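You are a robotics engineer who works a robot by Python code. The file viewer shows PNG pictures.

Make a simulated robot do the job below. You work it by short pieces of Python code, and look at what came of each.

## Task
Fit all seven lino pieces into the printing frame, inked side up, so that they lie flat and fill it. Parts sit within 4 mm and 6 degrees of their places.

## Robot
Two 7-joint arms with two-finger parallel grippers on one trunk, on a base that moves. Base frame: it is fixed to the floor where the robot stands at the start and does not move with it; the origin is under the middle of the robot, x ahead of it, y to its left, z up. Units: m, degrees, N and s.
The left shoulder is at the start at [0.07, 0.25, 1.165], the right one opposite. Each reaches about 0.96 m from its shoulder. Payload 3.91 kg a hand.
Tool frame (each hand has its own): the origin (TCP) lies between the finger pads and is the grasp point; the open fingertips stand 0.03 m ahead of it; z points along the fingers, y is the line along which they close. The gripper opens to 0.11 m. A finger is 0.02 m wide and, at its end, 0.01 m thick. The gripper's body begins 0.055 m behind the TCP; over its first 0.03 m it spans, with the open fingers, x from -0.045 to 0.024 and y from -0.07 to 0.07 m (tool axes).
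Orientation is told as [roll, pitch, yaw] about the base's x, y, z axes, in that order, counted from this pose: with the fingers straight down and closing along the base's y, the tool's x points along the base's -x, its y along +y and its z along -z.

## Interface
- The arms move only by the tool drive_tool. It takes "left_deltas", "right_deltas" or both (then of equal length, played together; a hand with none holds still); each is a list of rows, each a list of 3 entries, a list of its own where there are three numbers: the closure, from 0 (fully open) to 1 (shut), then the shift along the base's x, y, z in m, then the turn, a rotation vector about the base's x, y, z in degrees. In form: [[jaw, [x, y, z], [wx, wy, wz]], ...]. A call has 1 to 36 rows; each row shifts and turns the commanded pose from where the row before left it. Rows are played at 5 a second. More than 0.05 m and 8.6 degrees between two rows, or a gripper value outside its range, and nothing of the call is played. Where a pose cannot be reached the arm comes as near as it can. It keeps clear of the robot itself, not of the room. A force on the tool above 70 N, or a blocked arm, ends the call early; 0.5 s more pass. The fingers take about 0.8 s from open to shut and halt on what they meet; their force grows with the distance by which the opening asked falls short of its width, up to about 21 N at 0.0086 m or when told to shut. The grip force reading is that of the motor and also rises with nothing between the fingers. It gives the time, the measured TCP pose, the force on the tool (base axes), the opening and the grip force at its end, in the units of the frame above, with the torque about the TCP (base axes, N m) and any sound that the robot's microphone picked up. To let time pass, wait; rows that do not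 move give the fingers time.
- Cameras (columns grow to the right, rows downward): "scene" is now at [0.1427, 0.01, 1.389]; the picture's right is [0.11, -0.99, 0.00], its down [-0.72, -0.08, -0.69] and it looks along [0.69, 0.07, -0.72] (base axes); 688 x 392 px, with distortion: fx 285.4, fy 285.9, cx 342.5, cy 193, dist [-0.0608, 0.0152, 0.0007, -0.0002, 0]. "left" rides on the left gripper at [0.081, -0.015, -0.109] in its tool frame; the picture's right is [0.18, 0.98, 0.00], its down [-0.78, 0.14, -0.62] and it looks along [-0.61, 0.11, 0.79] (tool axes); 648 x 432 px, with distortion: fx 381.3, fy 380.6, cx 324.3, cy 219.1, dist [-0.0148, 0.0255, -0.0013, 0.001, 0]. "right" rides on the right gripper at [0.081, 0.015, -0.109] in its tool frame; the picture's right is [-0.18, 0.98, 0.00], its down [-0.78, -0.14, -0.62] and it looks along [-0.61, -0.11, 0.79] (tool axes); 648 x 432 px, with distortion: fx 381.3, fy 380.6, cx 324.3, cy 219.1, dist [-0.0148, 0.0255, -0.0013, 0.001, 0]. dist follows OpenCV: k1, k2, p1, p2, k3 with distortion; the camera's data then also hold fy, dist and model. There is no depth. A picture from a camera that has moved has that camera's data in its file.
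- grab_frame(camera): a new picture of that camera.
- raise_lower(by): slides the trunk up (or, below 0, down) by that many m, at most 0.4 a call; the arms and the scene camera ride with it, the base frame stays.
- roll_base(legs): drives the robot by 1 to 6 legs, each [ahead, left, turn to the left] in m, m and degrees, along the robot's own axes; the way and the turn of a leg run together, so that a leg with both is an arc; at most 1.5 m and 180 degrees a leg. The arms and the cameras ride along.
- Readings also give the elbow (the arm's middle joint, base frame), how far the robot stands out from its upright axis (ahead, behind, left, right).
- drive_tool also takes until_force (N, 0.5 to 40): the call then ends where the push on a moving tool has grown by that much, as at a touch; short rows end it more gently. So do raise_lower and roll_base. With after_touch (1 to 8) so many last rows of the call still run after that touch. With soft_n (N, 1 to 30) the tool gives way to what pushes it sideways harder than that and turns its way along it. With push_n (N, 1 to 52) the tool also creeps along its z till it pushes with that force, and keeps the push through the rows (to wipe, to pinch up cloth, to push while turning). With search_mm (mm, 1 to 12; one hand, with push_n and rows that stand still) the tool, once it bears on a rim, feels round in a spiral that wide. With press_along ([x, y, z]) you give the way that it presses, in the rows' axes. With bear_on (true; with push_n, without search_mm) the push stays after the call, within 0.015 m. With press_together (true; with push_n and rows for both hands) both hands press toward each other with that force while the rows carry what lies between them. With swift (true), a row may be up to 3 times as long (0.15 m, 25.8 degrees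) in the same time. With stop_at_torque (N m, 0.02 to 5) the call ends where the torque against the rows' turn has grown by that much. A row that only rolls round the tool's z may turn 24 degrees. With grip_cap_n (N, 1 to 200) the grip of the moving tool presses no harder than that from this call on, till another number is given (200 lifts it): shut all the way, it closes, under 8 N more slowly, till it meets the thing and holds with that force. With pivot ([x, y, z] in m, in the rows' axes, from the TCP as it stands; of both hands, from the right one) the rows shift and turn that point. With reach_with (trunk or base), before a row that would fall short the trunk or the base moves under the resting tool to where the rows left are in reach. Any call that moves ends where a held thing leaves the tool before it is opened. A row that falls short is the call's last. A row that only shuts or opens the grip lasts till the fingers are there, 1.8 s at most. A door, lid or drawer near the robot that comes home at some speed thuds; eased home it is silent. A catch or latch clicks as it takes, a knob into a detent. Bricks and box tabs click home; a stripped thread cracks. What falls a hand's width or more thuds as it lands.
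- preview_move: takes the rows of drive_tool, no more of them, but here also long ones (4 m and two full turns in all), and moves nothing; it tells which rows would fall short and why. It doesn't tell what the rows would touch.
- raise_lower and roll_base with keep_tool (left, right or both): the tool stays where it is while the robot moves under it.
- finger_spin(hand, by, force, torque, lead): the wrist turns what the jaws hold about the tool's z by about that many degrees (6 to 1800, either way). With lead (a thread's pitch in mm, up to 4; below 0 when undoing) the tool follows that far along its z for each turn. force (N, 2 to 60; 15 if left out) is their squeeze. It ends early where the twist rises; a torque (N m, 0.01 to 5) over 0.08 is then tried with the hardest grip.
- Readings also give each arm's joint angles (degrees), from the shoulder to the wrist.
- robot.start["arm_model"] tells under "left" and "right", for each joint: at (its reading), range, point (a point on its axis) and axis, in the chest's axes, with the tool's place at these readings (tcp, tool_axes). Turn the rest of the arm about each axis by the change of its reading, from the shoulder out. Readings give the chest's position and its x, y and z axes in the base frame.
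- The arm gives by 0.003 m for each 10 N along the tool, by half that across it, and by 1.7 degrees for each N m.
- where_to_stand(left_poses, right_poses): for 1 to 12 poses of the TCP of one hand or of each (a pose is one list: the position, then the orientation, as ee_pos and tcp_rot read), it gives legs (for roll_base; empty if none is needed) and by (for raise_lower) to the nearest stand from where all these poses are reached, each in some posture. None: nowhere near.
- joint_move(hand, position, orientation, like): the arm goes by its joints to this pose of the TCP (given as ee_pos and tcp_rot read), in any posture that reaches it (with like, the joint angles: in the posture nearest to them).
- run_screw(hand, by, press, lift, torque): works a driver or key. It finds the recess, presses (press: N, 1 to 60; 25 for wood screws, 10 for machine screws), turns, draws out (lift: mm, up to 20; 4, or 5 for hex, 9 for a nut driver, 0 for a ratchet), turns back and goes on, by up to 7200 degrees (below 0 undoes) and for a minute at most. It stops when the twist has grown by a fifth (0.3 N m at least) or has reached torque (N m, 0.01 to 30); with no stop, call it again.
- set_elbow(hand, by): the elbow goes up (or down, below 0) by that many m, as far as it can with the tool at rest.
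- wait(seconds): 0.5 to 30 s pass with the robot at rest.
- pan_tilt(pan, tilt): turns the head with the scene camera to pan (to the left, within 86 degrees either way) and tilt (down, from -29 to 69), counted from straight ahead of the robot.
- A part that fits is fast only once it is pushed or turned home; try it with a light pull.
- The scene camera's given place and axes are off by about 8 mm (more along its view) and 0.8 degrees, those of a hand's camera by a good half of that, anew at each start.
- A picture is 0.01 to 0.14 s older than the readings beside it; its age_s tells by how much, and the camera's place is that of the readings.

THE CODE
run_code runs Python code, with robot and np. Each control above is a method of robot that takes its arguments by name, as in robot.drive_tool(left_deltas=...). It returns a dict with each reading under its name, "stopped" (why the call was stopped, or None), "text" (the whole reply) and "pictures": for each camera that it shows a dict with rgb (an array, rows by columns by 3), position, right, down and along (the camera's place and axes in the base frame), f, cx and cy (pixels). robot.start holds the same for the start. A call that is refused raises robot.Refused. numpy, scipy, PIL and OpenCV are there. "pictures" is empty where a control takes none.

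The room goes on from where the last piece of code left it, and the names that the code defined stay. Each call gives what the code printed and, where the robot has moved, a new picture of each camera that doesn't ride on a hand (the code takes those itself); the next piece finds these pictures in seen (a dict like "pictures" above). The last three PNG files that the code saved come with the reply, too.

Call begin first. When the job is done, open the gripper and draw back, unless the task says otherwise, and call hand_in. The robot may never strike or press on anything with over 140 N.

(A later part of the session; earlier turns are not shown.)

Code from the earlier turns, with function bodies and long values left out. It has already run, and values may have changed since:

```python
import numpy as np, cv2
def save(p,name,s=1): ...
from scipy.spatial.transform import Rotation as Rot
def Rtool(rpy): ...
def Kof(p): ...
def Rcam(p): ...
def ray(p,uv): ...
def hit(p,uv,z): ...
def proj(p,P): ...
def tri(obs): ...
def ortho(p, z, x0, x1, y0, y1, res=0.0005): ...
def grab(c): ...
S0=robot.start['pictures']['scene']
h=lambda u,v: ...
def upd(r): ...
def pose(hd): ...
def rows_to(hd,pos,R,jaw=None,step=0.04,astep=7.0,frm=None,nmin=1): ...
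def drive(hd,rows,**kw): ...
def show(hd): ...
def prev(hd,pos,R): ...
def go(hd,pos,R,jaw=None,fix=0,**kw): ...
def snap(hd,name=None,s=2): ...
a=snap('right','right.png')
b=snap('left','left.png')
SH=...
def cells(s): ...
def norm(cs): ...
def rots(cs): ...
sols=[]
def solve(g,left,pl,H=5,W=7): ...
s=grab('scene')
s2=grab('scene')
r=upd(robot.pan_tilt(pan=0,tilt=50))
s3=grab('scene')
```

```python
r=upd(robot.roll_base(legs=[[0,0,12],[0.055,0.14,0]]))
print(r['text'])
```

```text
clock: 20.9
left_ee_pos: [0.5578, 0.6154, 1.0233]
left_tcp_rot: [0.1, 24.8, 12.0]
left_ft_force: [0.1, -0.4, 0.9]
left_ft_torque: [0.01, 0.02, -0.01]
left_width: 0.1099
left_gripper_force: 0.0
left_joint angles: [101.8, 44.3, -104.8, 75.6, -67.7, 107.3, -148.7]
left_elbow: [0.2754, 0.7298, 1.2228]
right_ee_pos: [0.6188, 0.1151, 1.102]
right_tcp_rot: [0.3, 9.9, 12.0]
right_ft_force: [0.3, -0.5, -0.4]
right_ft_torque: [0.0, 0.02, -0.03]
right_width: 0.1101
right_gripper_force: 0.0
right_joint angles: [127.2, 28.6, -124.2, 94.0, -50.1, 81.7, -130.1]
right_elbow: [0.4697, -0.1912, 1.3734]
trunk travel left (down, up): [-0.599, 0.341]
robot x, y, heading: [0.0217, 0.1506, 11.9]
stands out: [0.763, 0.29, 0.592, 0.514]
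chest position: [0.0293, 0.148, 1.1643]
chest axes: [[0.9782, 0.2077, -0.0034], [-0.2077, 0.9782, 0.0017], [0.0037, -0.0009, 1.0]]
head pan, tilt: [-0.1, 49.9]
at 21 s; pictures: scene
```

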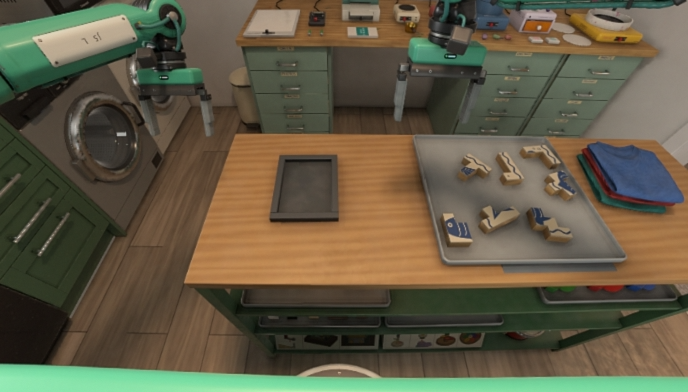

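```python
CAMT={}
for hd,p in (('right',a),('left',b)):
    CAMT[hd]=(p['Rt'].T@(p['position']-p['tcp']), p['Rt'].T@Rcam(p))
    print(hd,CAMT[hd])
def view_pos(hd,T,rpy,dist,uv=(324,140)):
    R=Rtool(rpy); t,Rc=CAMT[hd]
    d=np.array([(uv[0]-324.3)/381.3,(uv[1]-219.1)/380.6,1]);d/=np.linalg.norm(d)
    return np.array(T)-R@Rc@d*dist-R@t
def safe_go(hd,pos,rpy,**kw):
    R=Rtool(rpy) if np.shape(rpy)==(3,) else rpy
    t=prev(hd,pos,R)
    if 'every row is in reach' not in t: print('NOT OK',np.round(pos,3),rpy,t); return False
    go(hd,pos,R,**kw); return True
CAL=[]
T=[0.58,-0.13,0.885]
ims=[]
for rpy,dist in [([0,0,12],0.27),([0,20,12],0.27),([0,0,-35],0.27),([0,0,-78],0.27),([0,15,-120],0.27),([0,0,-168],0.27)]:
    pos=view_pos('right',T,rpy,dist)
    if safe_go('right',pos,rpy):
        upd(robot.wait(seconds=0.5)); show('right')
        p=snap('right'); CAL.append(p); ims.append(p['rgb'])
while len(ims)<6: ims.append(np.zeros_like(ims[0]))
save(np.vstack([np.hstack(ims[:3]),np.hstack(ims[3:])]),'m.png')
```

```text
right (array([ 0.0804835 ,  0.01468999, -0.10884558]), array([[-0.1779297 , -0.77511515, -0.60624874],
       [ 0.98404172, -0.13908477, -0.11098338],
       [ 0.00170494, -0.61632129,  0.78749296]]))
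left (array([ 0.08050552, -0.0146    , -0.10830365]), array([[ 0.17855496, -0.77637787, -0.60444646],
       [ 0.98392743,  0.13950365,  0.11146989],
       [-0.00222027, -0.61463496,  0.78880856]]))
right [ 0.5432 -0.1272  1.0173] [0.2, 0.1, 12.1] F [0.9, -1.0, 0.4] w 0.1101 g 0.1 q [125.3, 74.8, -121.9, 123.8, -81.4, 87.0, -133.8] t 23.3
right [ 0.589  -0.119   1.0239] [-0.1, 19.9, 12.0] F [0.0, 0.1, -0.1] w 0.1101 g 0.1 q [119.1, 61.1, -121.6, 104.3, -65.9, 96.9, -141.7] t 25.5
right [ 0.5533 -0.1041  1.0167] [-0.2, 0.1, -35.0] F [1.0, 0.2, 0.2] w 0.1101 g 0.0 q [124.2, 70.1, -121.7, 122.2, -80.1, 85.0, -84.4] t 28.1
right [ 0.5813 -0.0929  1.0194] [0.0, 0.0, -78.1] F [0.1, 1.5, 0.1] w 0.1101 g 0.1 q [122.2, 66.2, -121.1, 117.8, -79.7, 83.1, -42.4] t 30.5
right [ 0.5855 -0.1328  1.0219] [-0.1, 14.5, -120.2] F [0.0, 0.4, 0.5] w 0.1101 g 0.0 q [124.3, 79.2, -120.8, 119.2, -80.9, 75.3, -9.9] t 32.7
right [ 0.617  -0.1288  1.0188] [0.1, 0.3, -167.7] F [0.0, 0.2, 0.0] w 0.1101 g 0.0 q [124.7, 66.7, -124.6, 110.6, -78.9, 83.1, 38.9] t 35.2
at 35 s; pictures: scene, m.png
```

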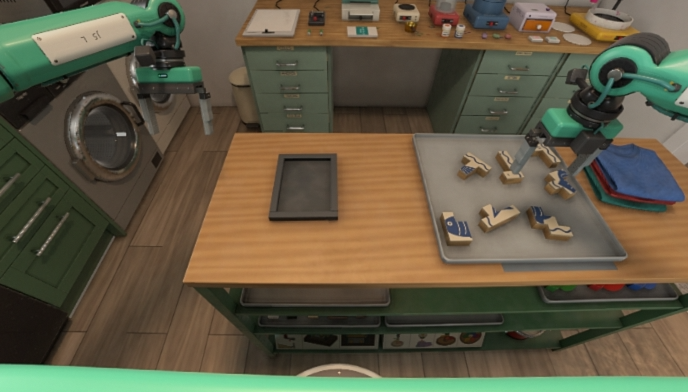

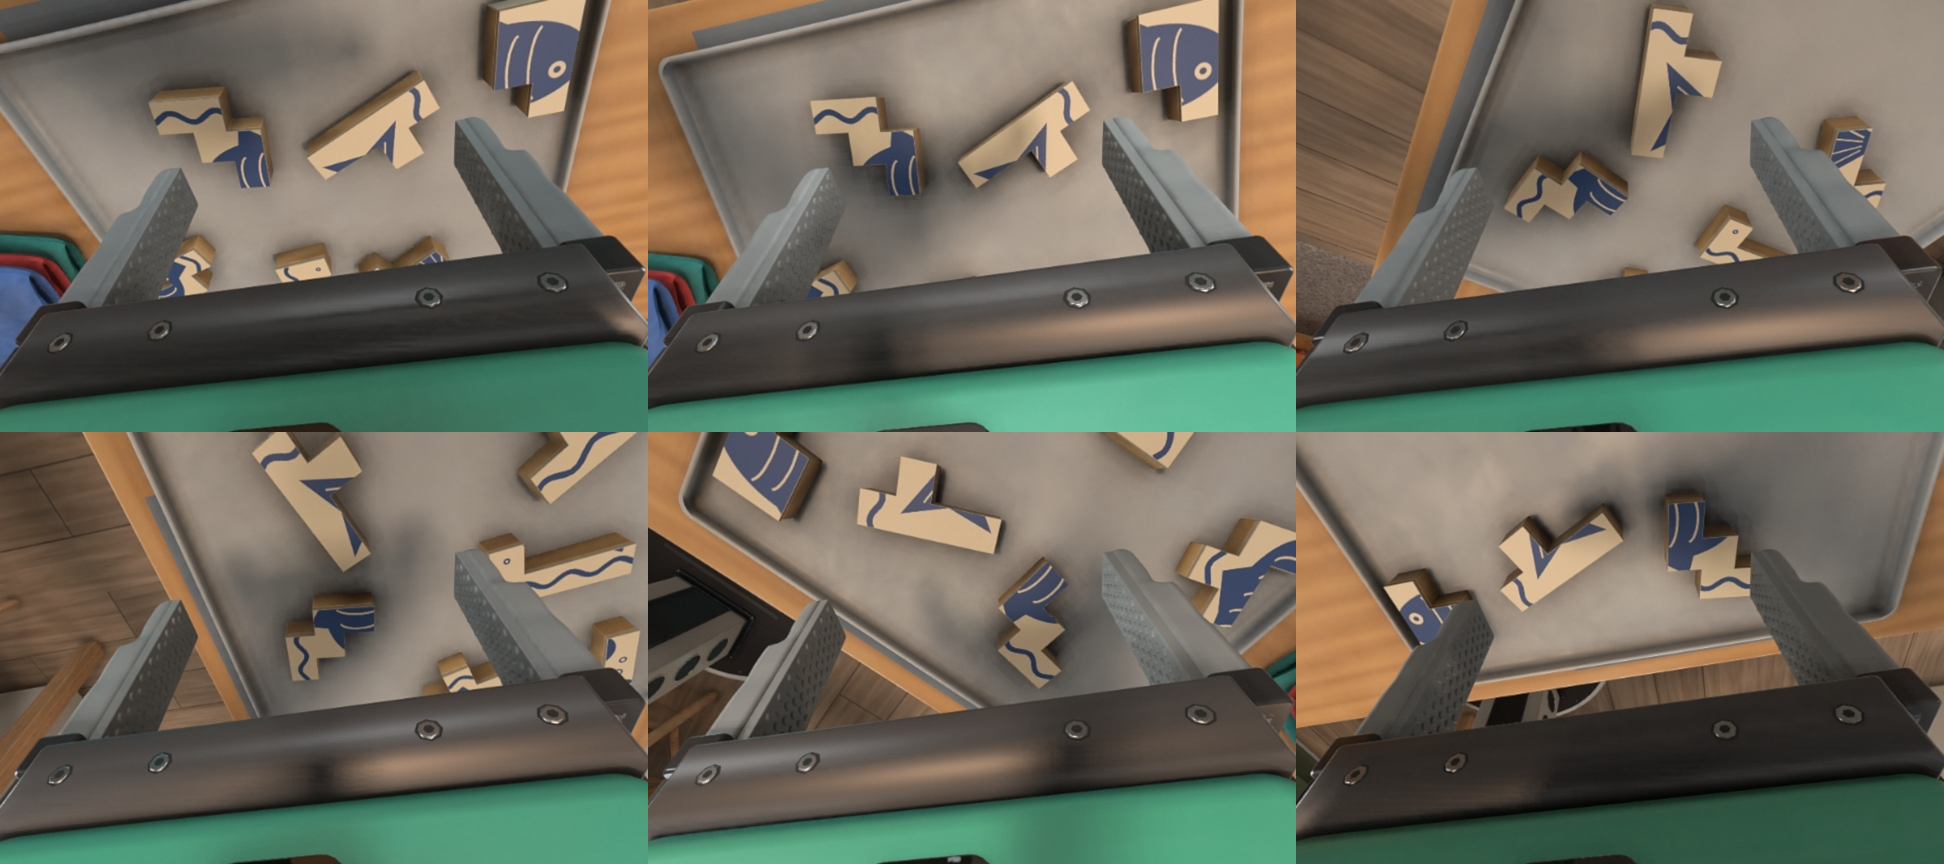

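```python
os_=[ortho(p,0.885,0.52,0.65,-0.26,-0.02,0.0004) for p in CAL]
save(np.vstack([np.hstack(os_[:3]),np.hstack(os_[3:])]),'m.png')
print(os_[0].shape)
for p in CAL: print(p['Rt'].T@(p['position']-p['tcp']), Rot.from_matrix((p['Rt'].T@Rcam(p))@CAMT['right'][1].T).as_rotvec(degrees=True).round(2))
save(CAL[0]['rgb'][50:200,130:450],'z.png',5)
```

```text
(325, 600, 3)
[ 0.08108917  0.01516853 -0.10950636] [-0.15  0.1   0.06]
[ 0.08077339  0.01405897 -0.10680728] [-0.08  0.11  0.04]
[ 0.08139321  0.01429989 -0.10820868] [-0.    0.18  0.16]
[ 0.08152594  0.01370554 -0.109     ] [-0.18  0.06  0.01]
[ 0.08012995  0.01422041 -0.10862109] [-0.22  0.06 -0.06]
[ 0.08155828  0.01600545 -0.10834668] [-0.04  0.02  0.05]
at 35 s; pictures: m.png, z.png
```

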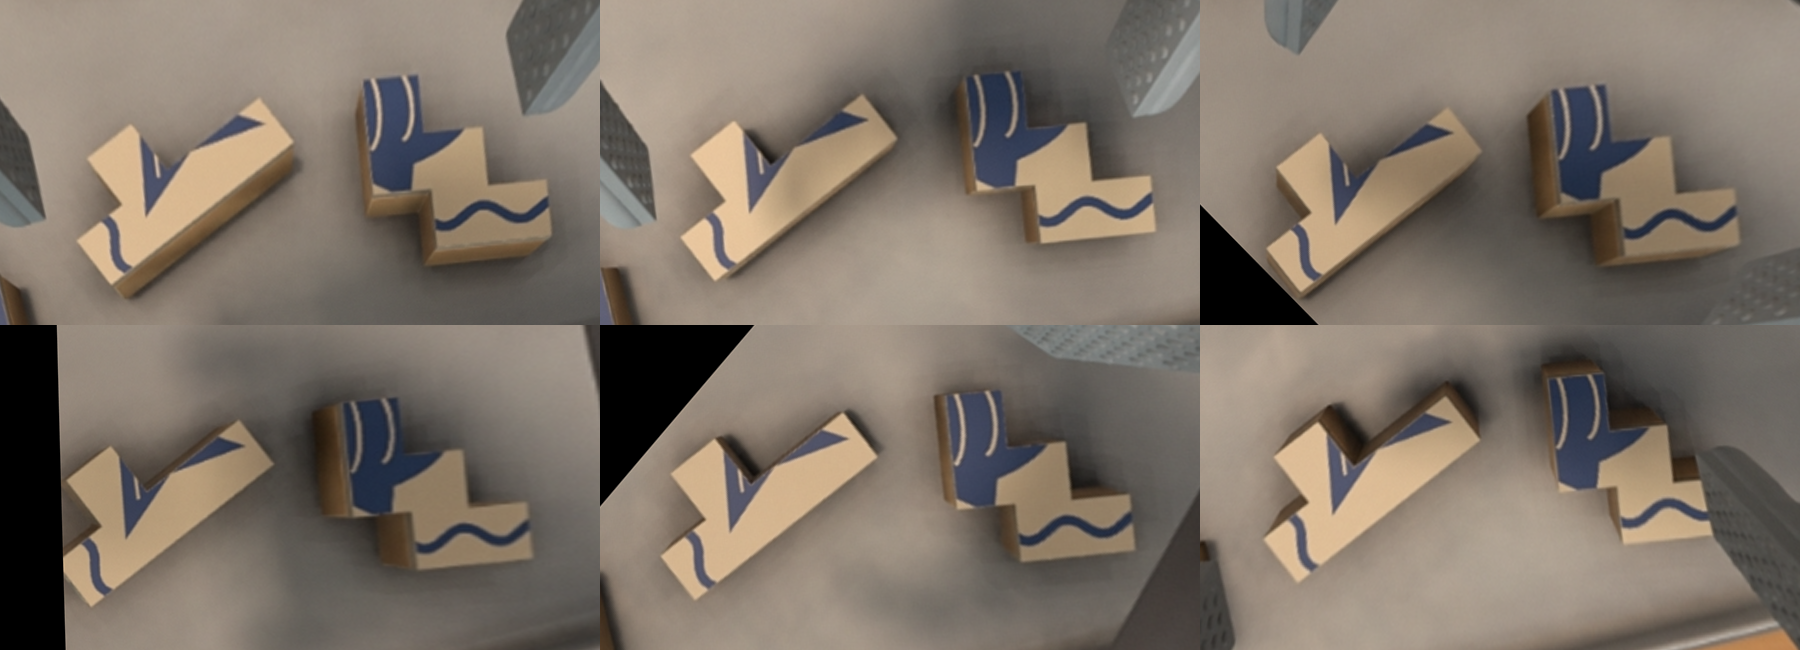

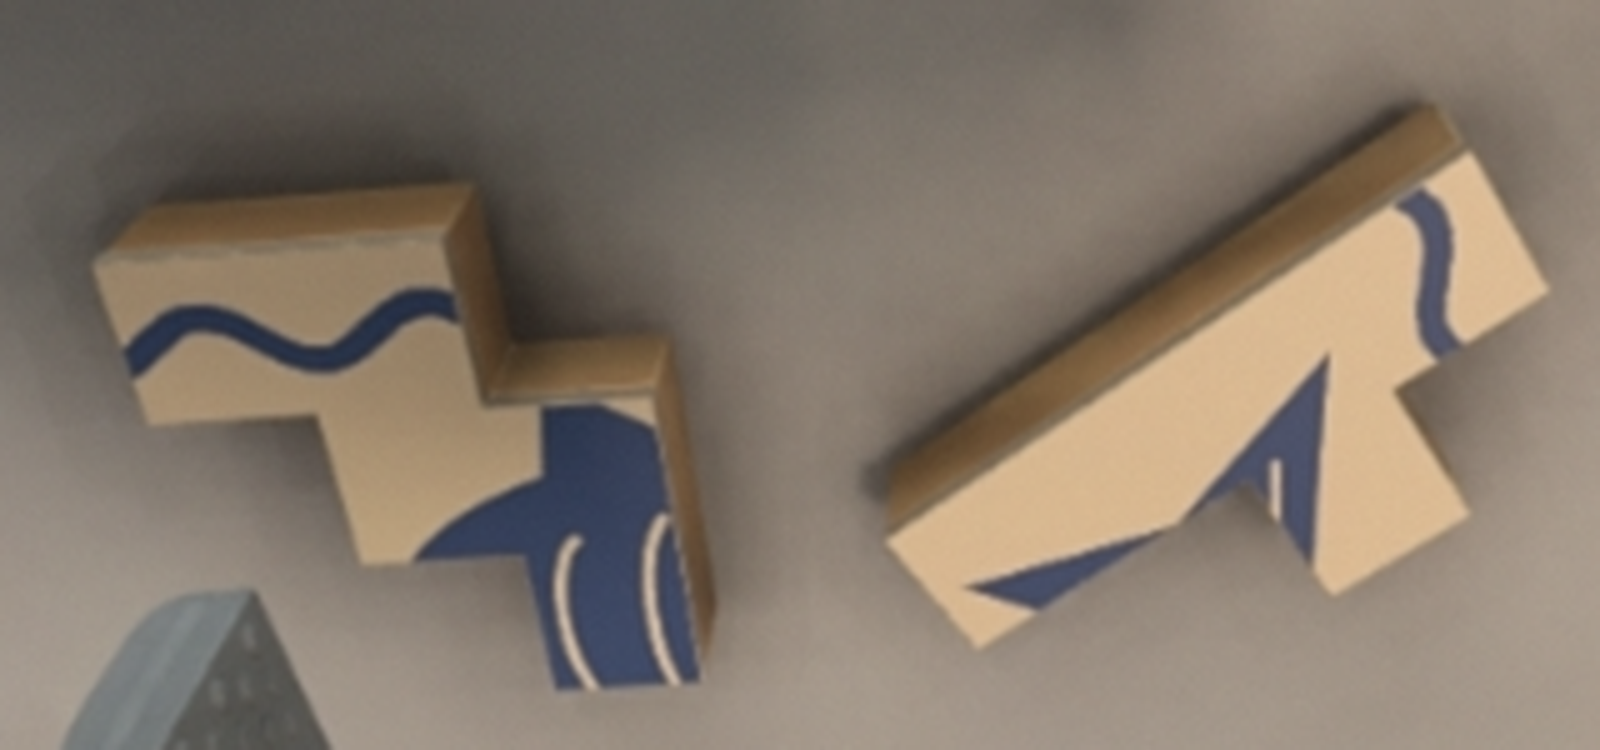

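```python
from scipy.optimize import least_squares
from scipy.ndimage import map_coordinates, gaussian_filter1d
# local piece axes: page up = +x, page left = +y ; cell (r,c) centre -> (-r,-c)*C, origin = centroid
def outline(cs):
    S=set((-r,-c) for r,c in cs); E={}
    for x,y in S:
        if (x,y-1) not in S: E[(x-.5,y-.5)]=(x+.5,y-.5)
        if (x+1,y) not in S: E[(x+.5,y-.5)]=(x+.5,y+.5)
        if (x,y+1) not in S: E[(x+.5,y+.5)]=(x-.5,y+.5)
        if (x-1,y) not in S: E[(x-.5,y+.5)]=(x-.5,y-.5)
    v=min(E);V=[v]
    while E[V[-1]]!=v: V.append(E[V[-1]])
    V=np.array(V);out=[];ins=[]
    for i in range(len(V)):
        d0=V[i]-V[i-1];d1=V[(i+1)%len(V)]-V[i]
        if abs(d0@d1)<.5:
            out.append(V[i]);ins.append(np.array([-d0[1],d0[0]])+np.array([-d1[1],d1[0]]))
    cen=np.mean(list(S),0)
    return np.array(out)-cen,np.array(ins),np.array(sorted(S))-cen
OUT={n:outline(cells(s)) for n,s in SH.items()}
def R2(t): t=np.radians(t); return np.array([[np.cos(t),-np.sin(t)],[np.sin(t),np.cos(t)]])
C=0.0235;G=0.0007
def poly(n,ps,c=None,g=None):
    c=C if c is None else c; g=G if g is None else g
    V,I,_=OUT[n]; return (V*c+I*g)@R2(ps[2]).T+np.array(ps[:2])
def topmask(im):
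    f=im.astype(float); s=(f[...,0]-f[...,2])/(f[...,0]+1)
    return (((s>0.26)&(s<0.43)&(f[...,0]>120))|(f[...,2]>f[...,0]+14)&(f[...,2]>f[...,1]+12)).astype(np.float32)
def coarse(p,n,xy,z,ths,rad=0.025,res=0.0005):
    H=0.065+rad
    o=ortho(p,z,xy[0]-H,xy[0]+H,xy[1]-H,xy[1]+H,res); m=topmask(o); best=None;N=int(0.065/res)
    for t in ths:
        P=poly(n,(0,0,t)); tm=np.zeros((2*N+1,2*N+1),np.uint8)
        cv2.fillPoly(tm,[np.round((np.c_[N-P[:,1]/res,N-P[:,0]/res])*16).astype(np.int32)],1,shift=4)
        ring=cv2.dilate(tm,np.ones((11,11),np.uint8))-tm
        sc=cv2.matchTemplate(m,(tm.astype(np.float32)-ring),cv2.TM_CCORR)/tm.sum()
        i,j=np.unravel_index(sc.argmax(),sc.shape)
        if best is None or sc[i,j]>best[0]: best=(sc[i,j],(xy[0]+H-(i+N)*res,xy[1]+H-(j+N)*res,t))
    return best
# robot's own parts in the hand pictures (open fingers)
def selfmask(hd):
    m=np.zeros((432,648),np.uint8)
    if hd=='right':
        Ps=[[(0,340),(18,318),(58,300),(118,212),(140,205),(168,165),(184,165),(201,205),(160,302),(500,248),(451,166),(451,116),(482,114),(506,146),(530,147),(602,233),(648,250),(648,432),(0,432)]]
    else:
        Ps=[[(0,240),(28,240),(104,153),(126,152),(155,116),(186,120),(188,168),(130,270),(488,312),(445,207),(464,166),(488,168),(510,208),(532,215),(600,318),(648,370),(648,432),(0,432)]]
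    for P in Ps: cv2.fillPoly(m,[np.array(P,np.int32)],1)
    return cv2.dilate(m,np.ones((7,7),np.uint8))
SM={h_:selfmask(h_) for h_ in('left','right')}
def samp(im,uv): return np.stack([map_coordinates(im[...,k].astype(float),[uv[:,1],uv[:,0]],order=1,mode='nearest') for k in range(3)],-1)
def edge_meas(p,P3,rng=2.5,sp=0.0015,mask=None,mode='piece',minc=5):
    # P3: ccw polygon (3D); returns edge idx, t, measured uv, normal
    out=[]; im=p['rgb']; ss=np.arange(-rng-2,rng+2.01,0.25)
    if mask is None and p.get('hd') in SM: mask=SM[p['hd']]
    for i in range(len(P3)):
        A,B=P3[i],P3[(i+1)%len(P3)];L=np.linalg.norm(B-A)
        for t in np.arange(0.0025,L-0.0024,sp)/L:
            X=A+(B-A)*t; q=proj(p,[X,X+(B-A)*0.01]); u=q[0]; d=q[1]-q[0]; d/=np.linalg.norm(d); nn=np.array([-d[1],d[0]])  # outward
            if not(6<u[0]<im.shape[1]-7 and 6<u[1]<im.shape[0]-7): continue
            if mask is not None and mask[int(u[1]),int(u[0])]: continue
            pr=sum(samp(im,u+ss[:,None]*nn+d*e) for e in(-.7,0,.7))/3
            if mode=='piece':
                ci=pr[:3].mean(0); s=(ci[0]-ci[2])/(ci[0]+1)
                if not(0.24<s<0.45 and ci[0]>100): continue
                g=-gaussian_filter1d(pr[:,0]*.5+pr[:,1]*.5,2,order=1)*4
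            else: g=np.linalg.norm(gaussian_filter1d(pr,2,axis=0,order=1),axis=1)*4/1.7
            gg=g[8:-8];k=gg.argmax()
            if k==0 or k==len(gg)-1 or gg[k]<minc: continue
            de=0.5*(gg[k-1]-gg[k+1])/(gg[k-1]-2*gg[k]+gg[k+1])
            out.append((i,t,*(u+(ss[8+k]+de*.25)*nn),*nn))
    return np.array(out).reshape(-1,6)
def edge_res(p,P3,M):
    i=M[:,0].astype(int);X=P3[i]+(P3[(i+1)%len(P3)]-P3[i])*M[:,1:2]
    return ((proj(p,X)-M[:,2:4])*M[:,4:6]).sum(1)
def p3(P,z): return np.c_[P,np.full(len(P),z)]
def fit1(p,n,ps,z,freez=True,mask=None):
    x=np.array([*ps,z])
    for rng in(3.5,2.5,1.5):
        M=edge_meas(p,p3(poly(n,x[:3]),x[3]),rng,mask=mask)
        if len(M)<15: return None,None,None
        if freez:
            r=least_squares(lambda x:edge_res(p,p3(poly(n,x[:3]),x[3]),M),x,loss='soft_l1',f_scale=0.3,x_scale=[1e-3,1e-3,1,1e-3]);x=r.x
        else:
            r=least_squares(lambda y:edge_res(p,p3(poly(n,y),z),M),x[:3],loss='soft_l1',f_scale=0.3,x_scale=[1e-3,1e-3,1]);x[:3]=r.x
    return x,M,r.fun
init={'Y':(0.575,-0.09,37),'W':(0.582,-0.195,4)}
OBS=[]
for vi,p in enumerate(CAL):
    for n,ps in init.items():
        sc,q=coarse(p,n,ps[:2],0.885,ps[2]+np.arange(-6,7,2))
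        x,M,f=fit1(p,n,q,0.885)
        if x is None: print(vi,n,'fail');continue
        print(vi,n,round(sc,2),x.round(4),len(M),np.median(abs(f)).round(2)); OBS.append((p,n,M))
```

```text
0 Y 0.81 [ 0.5754 -0.0893 37.9454  0.8858] 128 0.09
0 W 0.76 [ 0.5809 -0.1976  5.6375  0.8874] 70 0.22
1 Y 0.81 [ 0.5771 -0.0907 38.0104  0.8861] 127 0.12
1 W 0.78 [ 0.5831 -0.1983  5.7744  0.8892] 78 0.17
2 Y 0.85 [ 0.5719 -0.0848 36.9008  0.8852] 108 0.31
2 W 0.75 [ 0.5769 -0.1906  5.9655  0.8894] 75 0.2
3 Y 0.86 [ 0.577  -0.0806 37.9374  0.8867] 117 0.15
3 W 0.73 [ 0.583  -0.1877  5.7908  0.8886] 77 0.16
4 Y 0.82 [ 0.5801 -0.0828 38.0491  0.8867] 126 0.11
4 W 0.75 [ 0.5866 -0.1904  5.9073  0.8884] 77 0.19
5 Y 0.83 [ 0.5871 -0.084  37.9939  0.886 ] 126 0.09
5 W 0.69 [ 0.5939 -0.1918  5.8694  0.8871] 52 0.12
at 35 s; pictures: none, as the robot has not moved
```

```python
def corrected(p,cal,extra=None,src='cam'):
    q=dict(p)
    if src=='cam': Rc=Rcam(p);o=np.array(p['position'])
    else:
        t,Rm=CAMT[p['hd']];Rc=p['Rt']@Rm;o=p['tcp']+p['Rt']@t
    o=o+Rc@cal[:3]; Rn=Rc@Rot.from_rotvec(cal[3:6],degrees=True).as_matrix()
    if extra is not None: o=o+extra[:3]; Rn=Rot.from_rotvec(extra[3:6],degrees=True).as_matrix()@Rn
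    q['position']=o;q['right'],q['down'],q['along']=Rn.T
    return q
def BA(OBS,init,src='cam',sig=None,z0=0.887):
    names=list(init); vs=list({id(p):p for p,_,_ in OBS}.values()); vid={id(p):i for i,p in enumerate(vs)}
    x0=np.r_[np.zeros(6),C,G,z0,np.ravel([init[n] for n in names])]; sc=np.r_[[1e-3]*3,[.2]*3,1e-4,1e-4,1e-3,[1e-3,1e-3,1]*len(names)]
    nb=len(x0)
    if sig: x0=np.r_[x0,np.zeros(6*len(vs))]; sc=np.r_[sc,([sig[0]]*3+[sig[1]]*3)*len(vs)]
    def f(x):
        qs=[corrected(p,x[:6],x[nb+6*i:nb+6*i+6] if sig else None,src) for i,p in enumerate(vs)]
        r=[edge_res(qs[vid[id(p)]],p3(poly(n,x[9+3*names.index(n):12+3*names.index(n)],x[6],x[7]),x[8]),M) for p,n,M in OBS]
        pri=[x[:3]/0.004*.5,x[3:6]/0.5*.5]
        if sig: pri.append(x[nb:]/sc[nb:]*0.5)
        return np.concatenate(r+pri)
    r=least_squares(f,x0,x_scale=sc,loss='soft_l1',f_scale=0.5)
    x=r.x; print(src,'cal',(x[:3]*1e3).round(2),x[3:6].round(3),'C,G,z',(x[6:9]*1e3).round(3),'med',np.median(abs(r.fun)).round(3),'rms',np.sqrt(np.mean(r.fun**2)).round(3))
    print({n:x[9+3*i:12+3*i].round(4).tolist() for i,n in enumerate(names)})
    if sig: print((x[nb:].reshape(-1,6)*[1e3,1e3,1e3,1,1,1]).round(2))
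    return x
for src in('cam','tcp'): x=BA(OBS,init,src)
x=BA(OBS,init,'cam',(0.0005,0.1))
```

```text
cam cal [   2.68   39.4  -182.97] [-0.371  0.355  0.638] C,G,z [4.06170e+01 7.07000e-01 8.75676e+02] med 0.308 rms 1.029
{'Y': [0.5821, -0.0556, 37.4766], 'W': [0.5908, -0.2452, 5.203]}
tcp cal [  0.56  14.33 -59.34] [0.025 0.719 0.045] C,G,z [2.94810e+01 5.31000e-01 8.77752e+02] med 0.185 rms 0.55
{'Y': [0.5808, -0.0753, 38.2395], 'W': [0.589, -0.2127, 6.0048]}
cam cal [ 1.55  2.05 -0.25] [0.108 0.338 0.251] C,G,z [2.44160e+01 4.43000e-01 8.75015e+02] med 0.078 rms 0.354
{'Y': [0.5804, -0.085, 37.8546], 'W': [0.5864, -0.1988, 5.619]}
[[-1.02 -0.67 -0.65 -0.09  0.07  0.  ]
 [ 0.26  0.63  0.69  0.08 -0.05 -0.01]
 [ 0.36 -0.04  0.31 -0.01 -0.13  0.14]
 [-0.04 -0.24 -0.99  0.04  0.01 -0.02]
 [ 0.23  0.14  0.23  0.03 -0.03 -0.04]
 [-0.27  0.13 -0.04  0.04  0.03 -0.04]]
at 35 s; pictures: none, as the robot has not moved
```

```python
ims=[]
plan=[([0.58,-0.13,0.88],[0,0,-168],0.40),([0.68,-0.13,0.88],[0,0,-168],0.40),([0.74,-0.08,0.88],[0,0,-168],0.25),([0.58,-0.09,0.88],[0,0,-168],0.20),([0.53,0.0,0.88],[0,0,-130],0.22),
([0.62,-0.10,0.88],[0,10,-78],0.38),([0.75,-0.23,0.88],[0,0,-78],0.27),([0.75,-0.10,0.88],[0,0,-78],0.25),([0.58,-0.19,0.88],[0,0,-78],0.20),
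([0.77,-0.22,0.88],[0,0,0],0.27),([0.68,-0.12,0.88],[0,10,12],0.40),([0.58,-0.09,0.88],[0,0,12],0.20)]
for T,rpy,dist in plan:
    pos=view_pos('right',T,rpy,dist)
    if pos[2]<0.95: print('low',pos); continue
    if safe_go('right',pos,rpy):
        upd(robot.wait(seconds=0.5)); show('right')
        p=snap('right'); CAL.append(p); ims.append(p['rgb'])
def montage(ims,name,nc=3,s=1):
    ims=list(ims)
    while len(ims)%nc: ims.append(np.zeros_like(ims[0]))
    save(np.vstack([np.hstack(ims[i:i+nc]) for i in range(0,len(ims),nc)]),name,s)
montage(ims,'m.png')
```

```text
right [ 0.6747 -0.1272  1.1282] [-0.2, 0.1, -168.0] F [0.2, 0.2, 0.0] w 0.1101 g 0.1 q [129.2, 58.6, -120.1, 95.0, -70.5, 92.5, 31.6] t 37.0
right [ 0.7767 -0.1268  1.1303] [-0.2, 0.1, -168.0] F [-0.5, 0.6, 0.3] w 0.1101 g 0.0 q [121.7, 47.2, -119.6, 71.9, -68.6, 91.4, 19.5] t 38.7
right [ 0.7676 -0.0806  0.9958] [0.1, -0.3, -168.0] F [-0.2, 0.7, 0.9] w 0.1101 g 0.1 q [111.8, 46.1, -121.8, 79.2, -72.1, 78.0, 27.1] t 40.6
right [ 0.5885 -0.0907  0.95  ] [0.3, 0.1, -168.0] F [0.1, -0.4, -0.8] w 0.1101 g 0.1 q [114.6, 64.8, -123.4, 116.7, -85.9, 75.8, 48.4] t 42.6
right [0.5408 0.0095 0.9704] [-0.3, 0.1, -130.0] F [0.2, -0.6, -0.6] w 0.1101 g 0.0 q [113.4, 53.6, -118.5, 123.3, -83.4, 74.6, 27.4] t 44.7
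right [ 0.6272 -0.0527  1.122 ] [0.4, 10.1, -78.1] F [-0.3, -0.6, -1.2] w 0.1101 g 0.1 q [120.5, 60.5, -106.9, 104.3, -66.3, 88.8, -47.2] t 47.1
right [ 0.7491 -0.1927  1.0125] [-0.1, -0.3, -78.0] F [-0.2, 0.2, -0.2] w 0.1101 g 0.1 q [111.2, 59.4, -115.2, 81.3, -78.7, 85.0, -71.0] t 49.3
right [ 0.7507 -0.0707  0.9962] [-0.2, 0.3, -78.0] F [-0.2, 0.4, 0.1] w 0.1101 g 0.0 q [107.3, 49.1, -113.1, 83.6, -77.5, 81.5, -58.7] t 51.1
right [ 0.5791 -0.1828  0.9505] [0.0, -0.4, -78.1] F [-0.2, -0.3, 0.2] w 0.1101 g 0.1 q [115.6, 78.5, -121.2, 116.1, -88.6, 82.5, -53.9] t 53.3
right [ 0.7342 -0.2136  1.013 ] [0.3, 0.2, 0.1] F [0.3, 0.5, 0.1] w 0.1101 g 0.0 q [112.7, 62.9, -115.6, 83.6, -79.1, 85.9, -150.1] t 56.7
right [ 0.6267 -0.1129  1.1417] [-0.3, 9.8, 12.0] F [-0.1, 0.1, -1.0] w 0.1101 g 0.1 q [123.7, 59.2, -110.0, 98.1, -66.4, 104.9, -141.9] t 58.6
right [ 0.5741 -0.0899  0.9505] [0.1, 0.2, 12.1] F [-0.8, -0.1, 0.4] w 0.1101 g 0.1 q [110.0, 67.3, -117.8, 119.2, -87.7, 78.1, -130.2] t 60.6
at 61 s; pictures: scene, m.png
```

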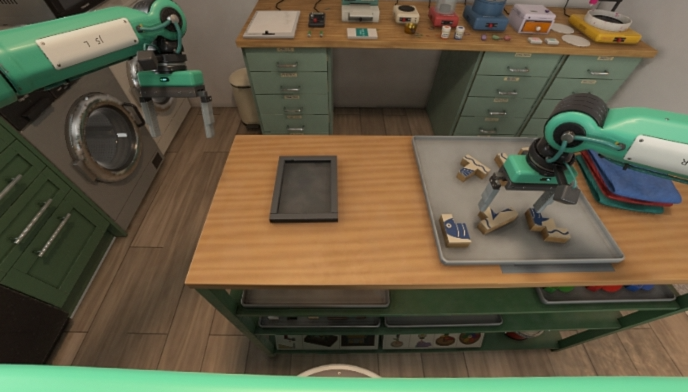

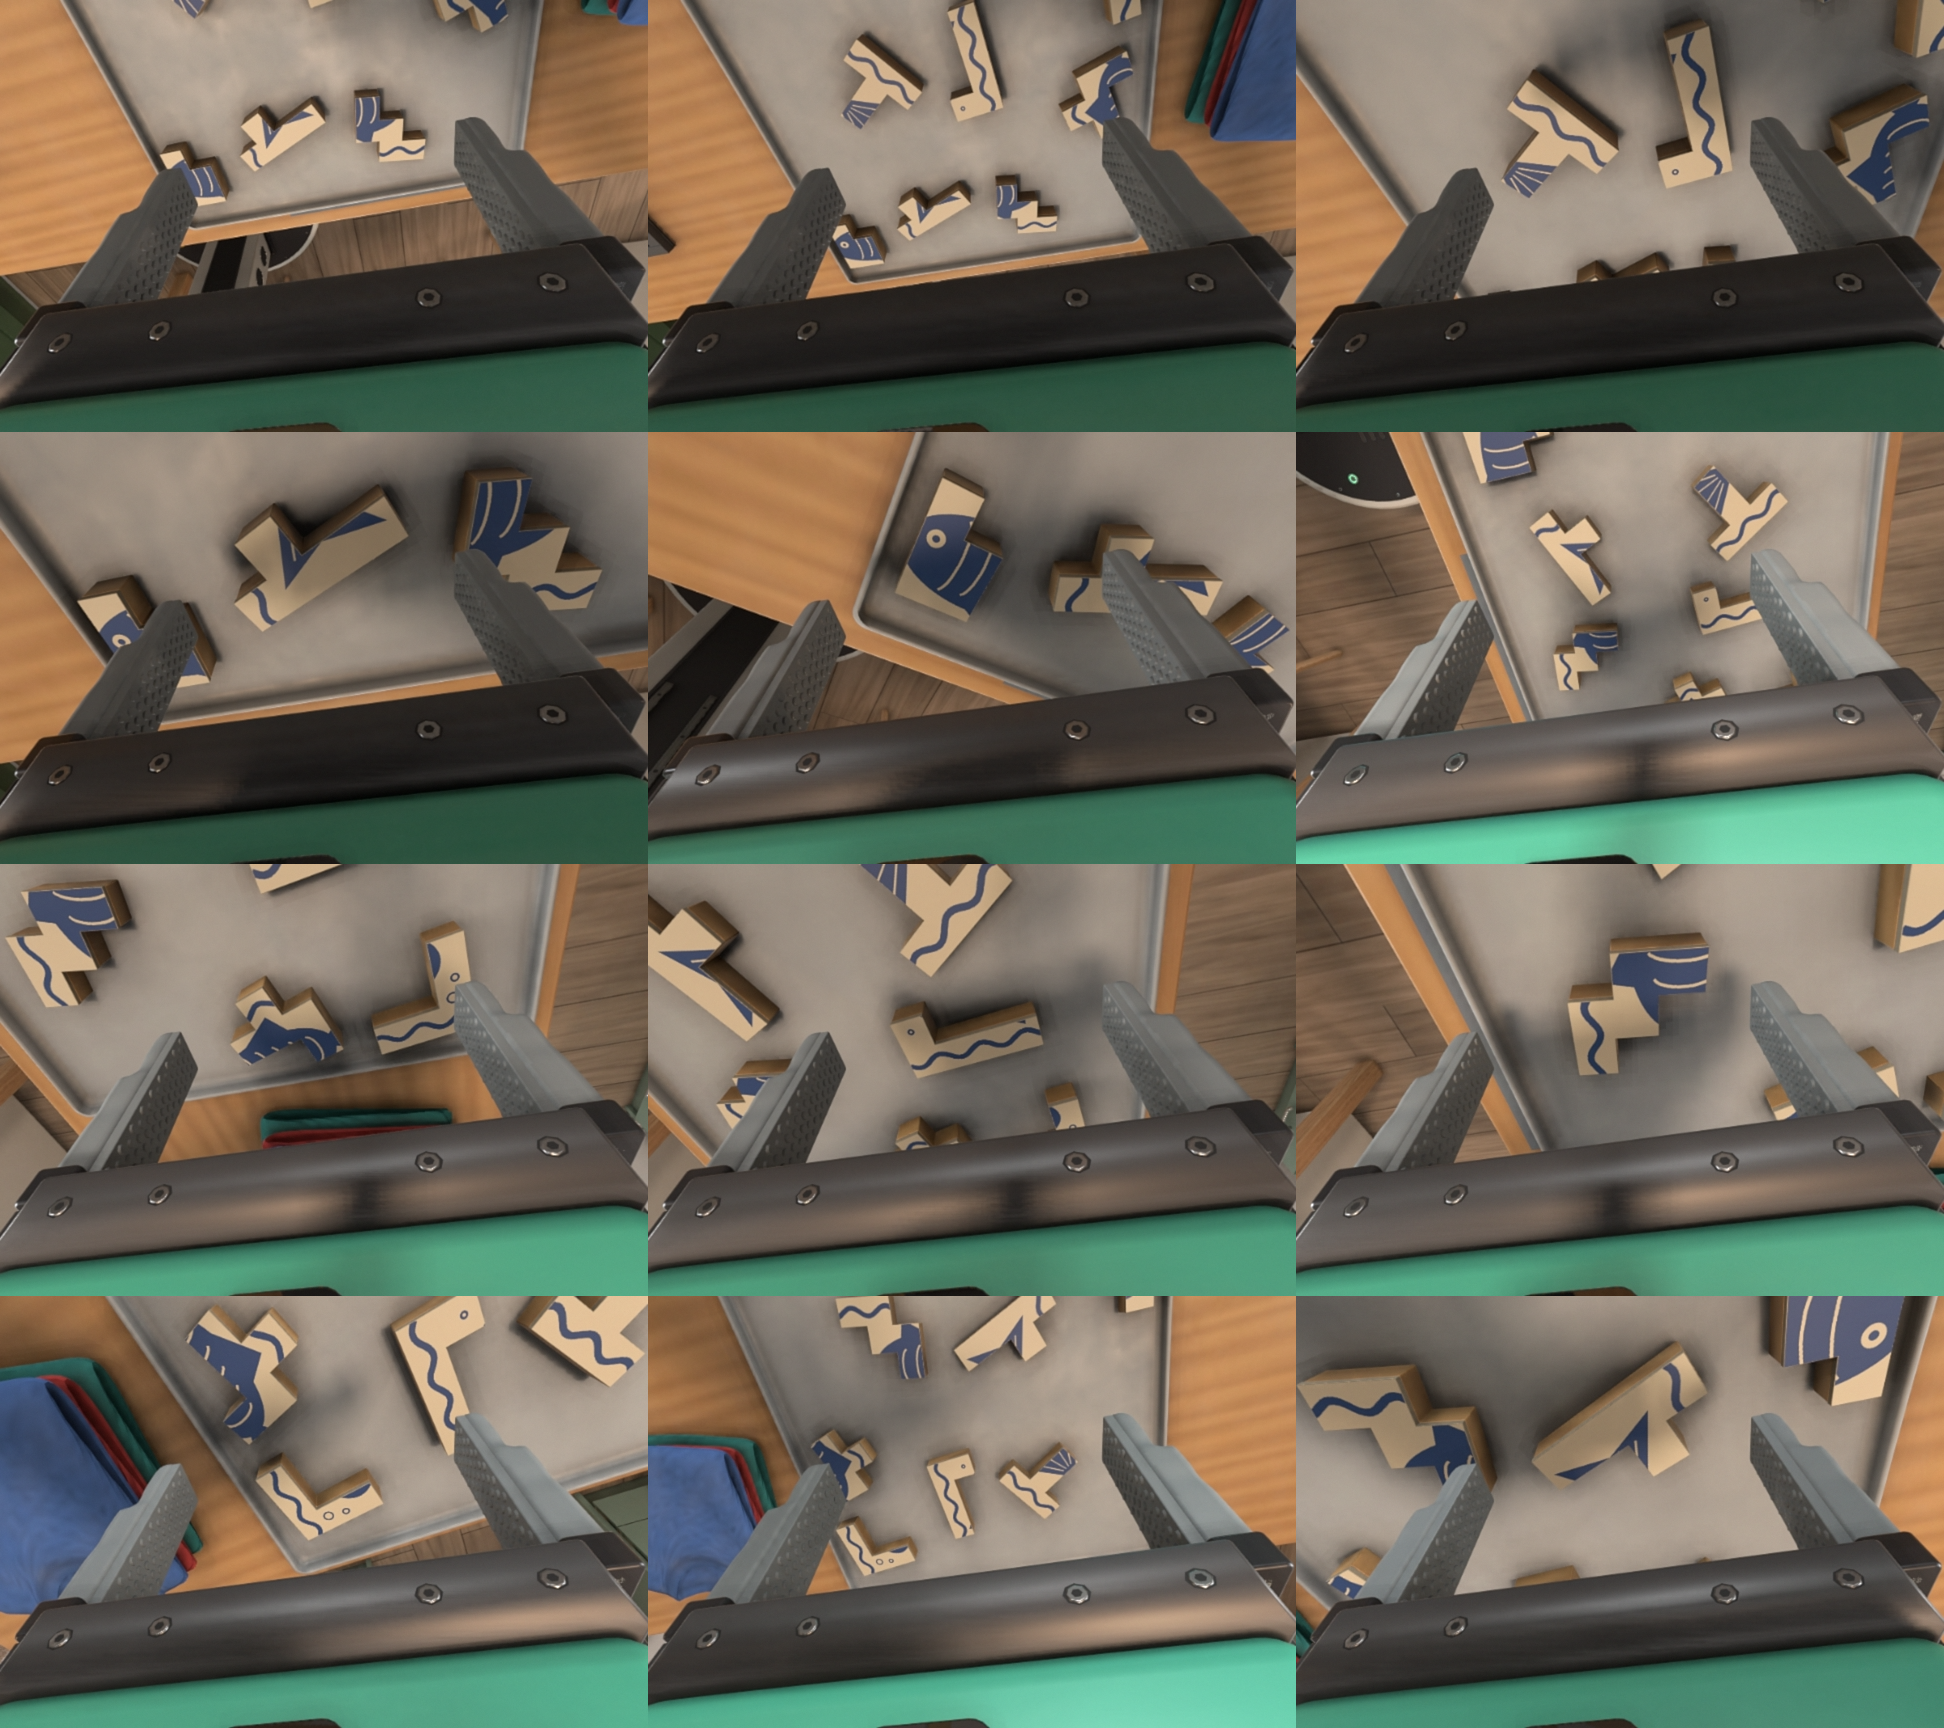

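```python
go('right',[0.60,-0.05,1.05],[0,0,-30])
cal=x[:6].copy(); C,G,ZT=x[6:9]
init={'Y':(0.5804,-0.085,37.85),'W':(0.5864,-0.1988,5.6)}
guess={'P':((0.53,0.008),12,7),'T':((0.74,-0.04),-40,7),'L':((0.745,-0.13),20,7),'F':((0.725,-0.255),30,10),'V':((0.825,-0.245),20,15)}
for n,(xy,t,vi) in guess.items():
    q=corrected(CAL[vi],cal); sc,ps=coarse(q,n,xy,ZT,t+np.arange(-14,15,2)); xx,M,f=fit1(q,n,ps,ZT,False); print(n,sc,xx); init[n]=tuple(xx[:3])
```

```text
P 0.6242957145296226 [5.19892523e-01 1.08452550e-02 1.31906348e+01 8.75015339e-01]
T 0.5736101578586136 [  0.72944354  -0.03946442 -39.38722427   0.87501534]
L 0.7313893653516295 [ 0.74703155 -0.13420446 19.80160519  0.87501534]
F 0.0 None
Traceback (most recent call last):
  File "code15", line 7, in <module>
    q=corrected(CAL[vi],cal); sc,ps=coarse(q,n,xy,ZT,t+np.arange(-14,15,2)); xx,M,f=fit1(q,n,ps,ZT,False); print(n,sc,xx); init[n]=tuple(xx[:3])
                                                                                                                                         ~~^^^^
TypeError: 'NoneType' object is not subscriptable
at 62 s; pictures: scene
```

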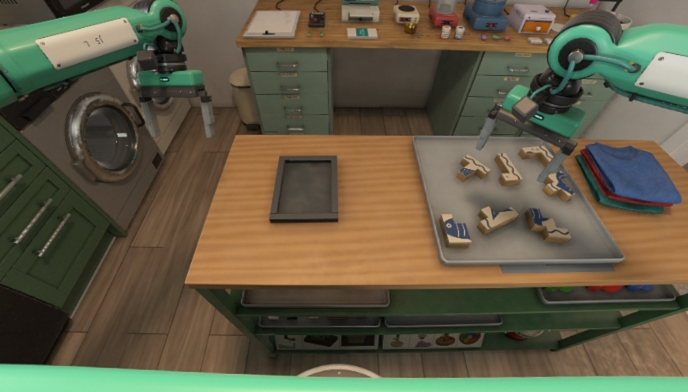

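```python
for n,(xy,t,vi) in {'F':((0.725,-0.255),30,15),'V':((0.825,-0.245),20,15)}.items():
    q=corrected(CAL[vi],cal); sc,ps=coarse(q,n,xy,ZT,t+np.arange(-14,15,2)); xx,M,f=fit1(q,n,ps,ZT,False); print(n,sc,xx); init[n]=tuple(xx[:3])
def gather(views,cal,init,z):
    OBS=[]
    for vi,p in enumerate(views):
        q=corrected(p,cal)
        for n,ps in init.items():
            uv=proj(q,p3(poly(n,ps),z)); c=(np.array([*ps[:2],z])-q['position'])@q['along']
            ok=(uv[:,0]>5)&(uv[:,0]<642)&(uv[:,1]>5)&(uv[:,1]<425)
            if c<0.05 or ok.mean()<0.7: continue
            ok[ok]&=SM[p['hd']][uv[ok,1].astype(int),uv[ok,0].astype(int)]==0
            if ok.mean()<0.7: continue
            sc,ps2=coarse(q,n,ps[:2],z,[ps[2]],rad=0.008)
            xx,M,f=fit1(q,n,ps2,z)
            if xx is None or len(M)<35 or np.median(abs(f))>0.3 or abs(xx[2]-ps[2])>1.5: print('skip',vi,n); continue
            OBS.append((p,n,M[abs(f)<0.7]))
    return OBS
OBS=gather(CAL,cal,init,ZT); print(len(OBS))
def BA(OBS,init,src='cam',sig=None,z0=0.877,cal0=np.zeros(6),verbose=True):
    names=list(init); vs=list({id(p):p for p,_,_ in OBS}.values()); vid={id(p):i for i,p in enumerate(vs)}
    x0=np.r_[cal0,C,G,z0,np.ravel([init[n] for n in names])]; sc=np.r_[[1e-3]*3,[.2]*3,1e-4,1e-4,1e-3,[1e-3,1e-3,1]*len(names)]
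    nb=len(x0)
    if sig: x0=np.r_[x0,np.zeros(6*len(vs))]; sc=np.r_[sc,([sig[0]]*3+[sig[1]]*3)*len(vs)]
    def f(x):
        qs=[corrected(p,x[:6],x[nb+6*i:nb+6*i+6] if sig else None,src) for i,p in enumerate(vs)]
        r=[edge_res(qs[vid[id(p)]],p3(poly(n,x[9+3*names.index(n):12+3*names.index(n)],x[6],x[7]),x[8]),M)/0.8 for p,n,M in OBS]
        pri=[x[:3]/0.003,x[3:6]/0.4]
        if sig: pri.append(x[nb:]/sc[nb:])
        return np.concatenate(r+pri)
    r=least_squares(f,x0,x_scale=sc,method='lm')
    x=r.x; sd=np.sqrt(np.diag(np.linalg.inv(r.jac.T@r.jac)))
    print(src,'cal',(x[:3]*1e3).round(2),x[3:6].round(3),'C,G,z',(x[6:9]*1e3).round(3),'rms px',(0.8*np.sqrt(np.mean(r.fun**2))).round(3))
    print('sd',(sd[:3]*1e3).round(2),sd[3:6].round(3),(sd[6:9]*1e3).round(3))
    print({n:x[9+3*i:12+3*i].round(4).tolist() for i,n in enumerate(names)})
    if sig:
        e=(x[nb:].reshape(-1,6)*[1e3,1e3,1e3,1,1,1]); print(e.std(0).round(2))
        if verbose: print(e.round(2))
    return x
np.set_printoptions(suppress=True,linewidth=160)
x=BA(OBS,init,'tcp',(0.0007,0.12),cal0=cal,verbose=False)
x=BA(OBS,init,'cam',(0.0007,0.12),cal0=cal)
```

```text
F 0.8126495726495726 [ 0.72443201 -0.25687335 32.12482933  0.87501534]
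V 0.7206837606837607 [ 0.83315679 -0.23322778 22.27051489  0.87501534]
skip 17 W
43
tcp cal [1.87 2.06 1.23] [0.194 0.374 0.449] C,G,z [ 23.95    0.385 878.83 ] rms px 0.145
sd [0.35 1.02 1.4 ] [0.062 0.083 0.104] [0.048 0.017 1.72 ]
{'Y': [0.5812, -0.085, 37.8497], 'W': [0.5869, -0.1967, 5.5178], 'P': [0.5243, 0.0095, 13.3306], 'T': [0.7308, -0.0408, -39.5616], 'L': [0.7476, -0.1344, 19.612], 'F': [0.7246, -0.2552, 32.0205], 'V': [0.8311, -0.2322, 22.1827]}
[0.37 0.34 0.37 0.06 0.05 0.06]
cam cal [2.42 1.62 2.61] [0.114 0.195 0.459] C,G,z [ 23.943   0.383 877.125] rms px 0.15
sd [0.35 1.02 1.4 ] [0.062 0.083 0.104] [0.048 0.017 1.718]
{'Y': [0.5808, -0.0853, 37.7001], 'W': [0.5863, -0.197, 5.4124], 'P': [0.5243, 0.0091, 13.1792], 'T': [0.7304, -0.0414, -39.6667], 'L': [0.7471, -0.135, 19.4934], 'F': [0.7239, -0.2558, 31.9002], 'V': [0.8304, -0.233, 22.0623]}
[0.37 0.53 0.53 0.07 0.06 0.05]
[[-0.26 -0.65 -0.59 -0.11  0.02  0.03]
 [ 0.5   0.54  0.63  0.09 -0.07  0.  ]
 [ 0.79 -0.23  0.41 -0.04 -0.12  0.14]
 [-0.21 -0.44 -0.78  0.04  0.03  0.01]
 [ 0.07  0.66  0.29  0.07 -0.   -0.02]
 [-0.58  0.81  0.02  0.1   0.07 -0.03]
 [-0.22  0.33  0.26  0.06  0.06  0.03]
 [-0.23 -0.08 -0.12 -0.05 -0.05 -0.03]
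 [ 0.17 -0.16  0.01 -0.04  0.02 -0.04]
 [-0.06 -1.5   0.68 -0.12  0.07 -0.06]
 [-0.05  0.49  0.35  0.03  0.04  0.02]
 [-0.08  0.44  1.17 -0.02  0.02  0.03]
 [-0.06 -0.07 -0.83  0.07  0.03 -0.02]
 [-0.13  0.19 -0.21  0.05 -0.01  0.03]
 [ 0.88 -0.12 -0.   -0.01 -0.08  0.05]
 [-0.27 -0.27 -0.17 -0.03  0.05  0.  ]
 [ 0.11  0.18 -0.35 -0.02  0.05 -0.06]
 [-0.36 -0.13 -0.76  0.1   0.08 -0.11]]
at 62 s; pictures: none, as the robot has not moved
```

```python
safe_go('left',[0.45,0.68,1.08],[0,10,12]); show('left')
FR=[];ims=[]
T=[0.575,0.355,0.875]
safe_go('right',[0.58,0.2,1.08],[0,0,-10])
for rpy,dist,uv in [([0,0,12],0.33,(324,130)),([0,15,57],0.30,(324,130)),([0,0,-35],0.30,(324,120)),([0,0,-78],0.28,(324,130)),([0,15,-78],0.27,(324,130)),([0,0,-125],0.30,(324,120)),([0,0,-168],0.33,(324,130)),([0,0,-215],0.30,(324,120))]:
    pos=view_pos('right',T,rpy,dist,uv)
    if safe_go('right',pos,rpy):
        upd(robot.wait(seconds=0.5)); show('right')
        p=snap('right'); FR.append(p); ims.append(p['rgb'])
montage(ims,'m.png')
```

```text
left [0.4491 0.6796 1.08  ] [0.1, 10.0, 12.0] F [0.6, 0.5, 0.6] w 0.1099 g 0.1 q [109.8, 67.1, -100.2, 99.7, -75.9, 105.0, -146.6] t 63.7
right [0.5179 0.3556 1.0659] [-0.1, 0.1, 12.1] F [0.1, -0.2, 0.2] w 0.1101 g 0.0 q [110.5, 4.8, -100.1, 89.4, -69.4, 82.4, -98.7] t 68.5
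right [0.5674 0.3591 1.0441] [0.4, 15.0, 57.0] F [-0.7, 0.3, 0.2] w 0.1101 g 0.0 q [103.0, -2.0, -98.8, 69.3, -68.1, 99.5, -154.8] t 70.8
right [0.5481 0.3824 1.0419] [-0.2, 0.0, -35.2] F [0.2, -0.3, 0.4] w 0.1101 g 0.1 q [111.5, -0.2, -107.5, 80.7, -65.4, 77.4, -58.0] t 74.7
right [0.5768 0.3892 1.0197] [-0.1, -0.1, -77.7] F [0.0, -0.9, -0.3] w 0.1101 g 0.2 q [112.1, -3.0, -113.6, 75.4, -61.4, 73.6, -20.8] t 77.6
right [0.5798 0.351  1.0154] [-0.1, 15.4, -78.0] F [-0.4, 0.6, 0.0] w 0.1101 g 0.0 q [109.6, 10.3, -110.7, 87.6, -63.7, 60.2, -21.2] t 79.2
right [0.6031 0.382  1.043 ] [0.2, -0.5, -125.0] F [0.3, -0.3, 0.7] w 0.1101 g 0.0 q [116.1, -4.1, -118.8, 71.1, -54.1, 73.2, 19.9] t 81.7
right [0.6322 0.3552 1.0641] [0.2, 0.2, -168.1] F [0.3, 0.1, -0.6] w 0.1101 g 0.1 q [120.7, -3.2, -125.1, 69.7, -46.7, 71.8, 56.0] t 83.9
right [0.6034 0.3283 1.0411] [0.1, 0.3, 145.0] F [-0.6, -0.2, 0.6] w 0.1101 g 0.0 q [124.5, -0.9, -129.1, 81.1, -45.1, 64.4, 105.6] t 86.2
at 86 s; pictures: scene, m.png
```

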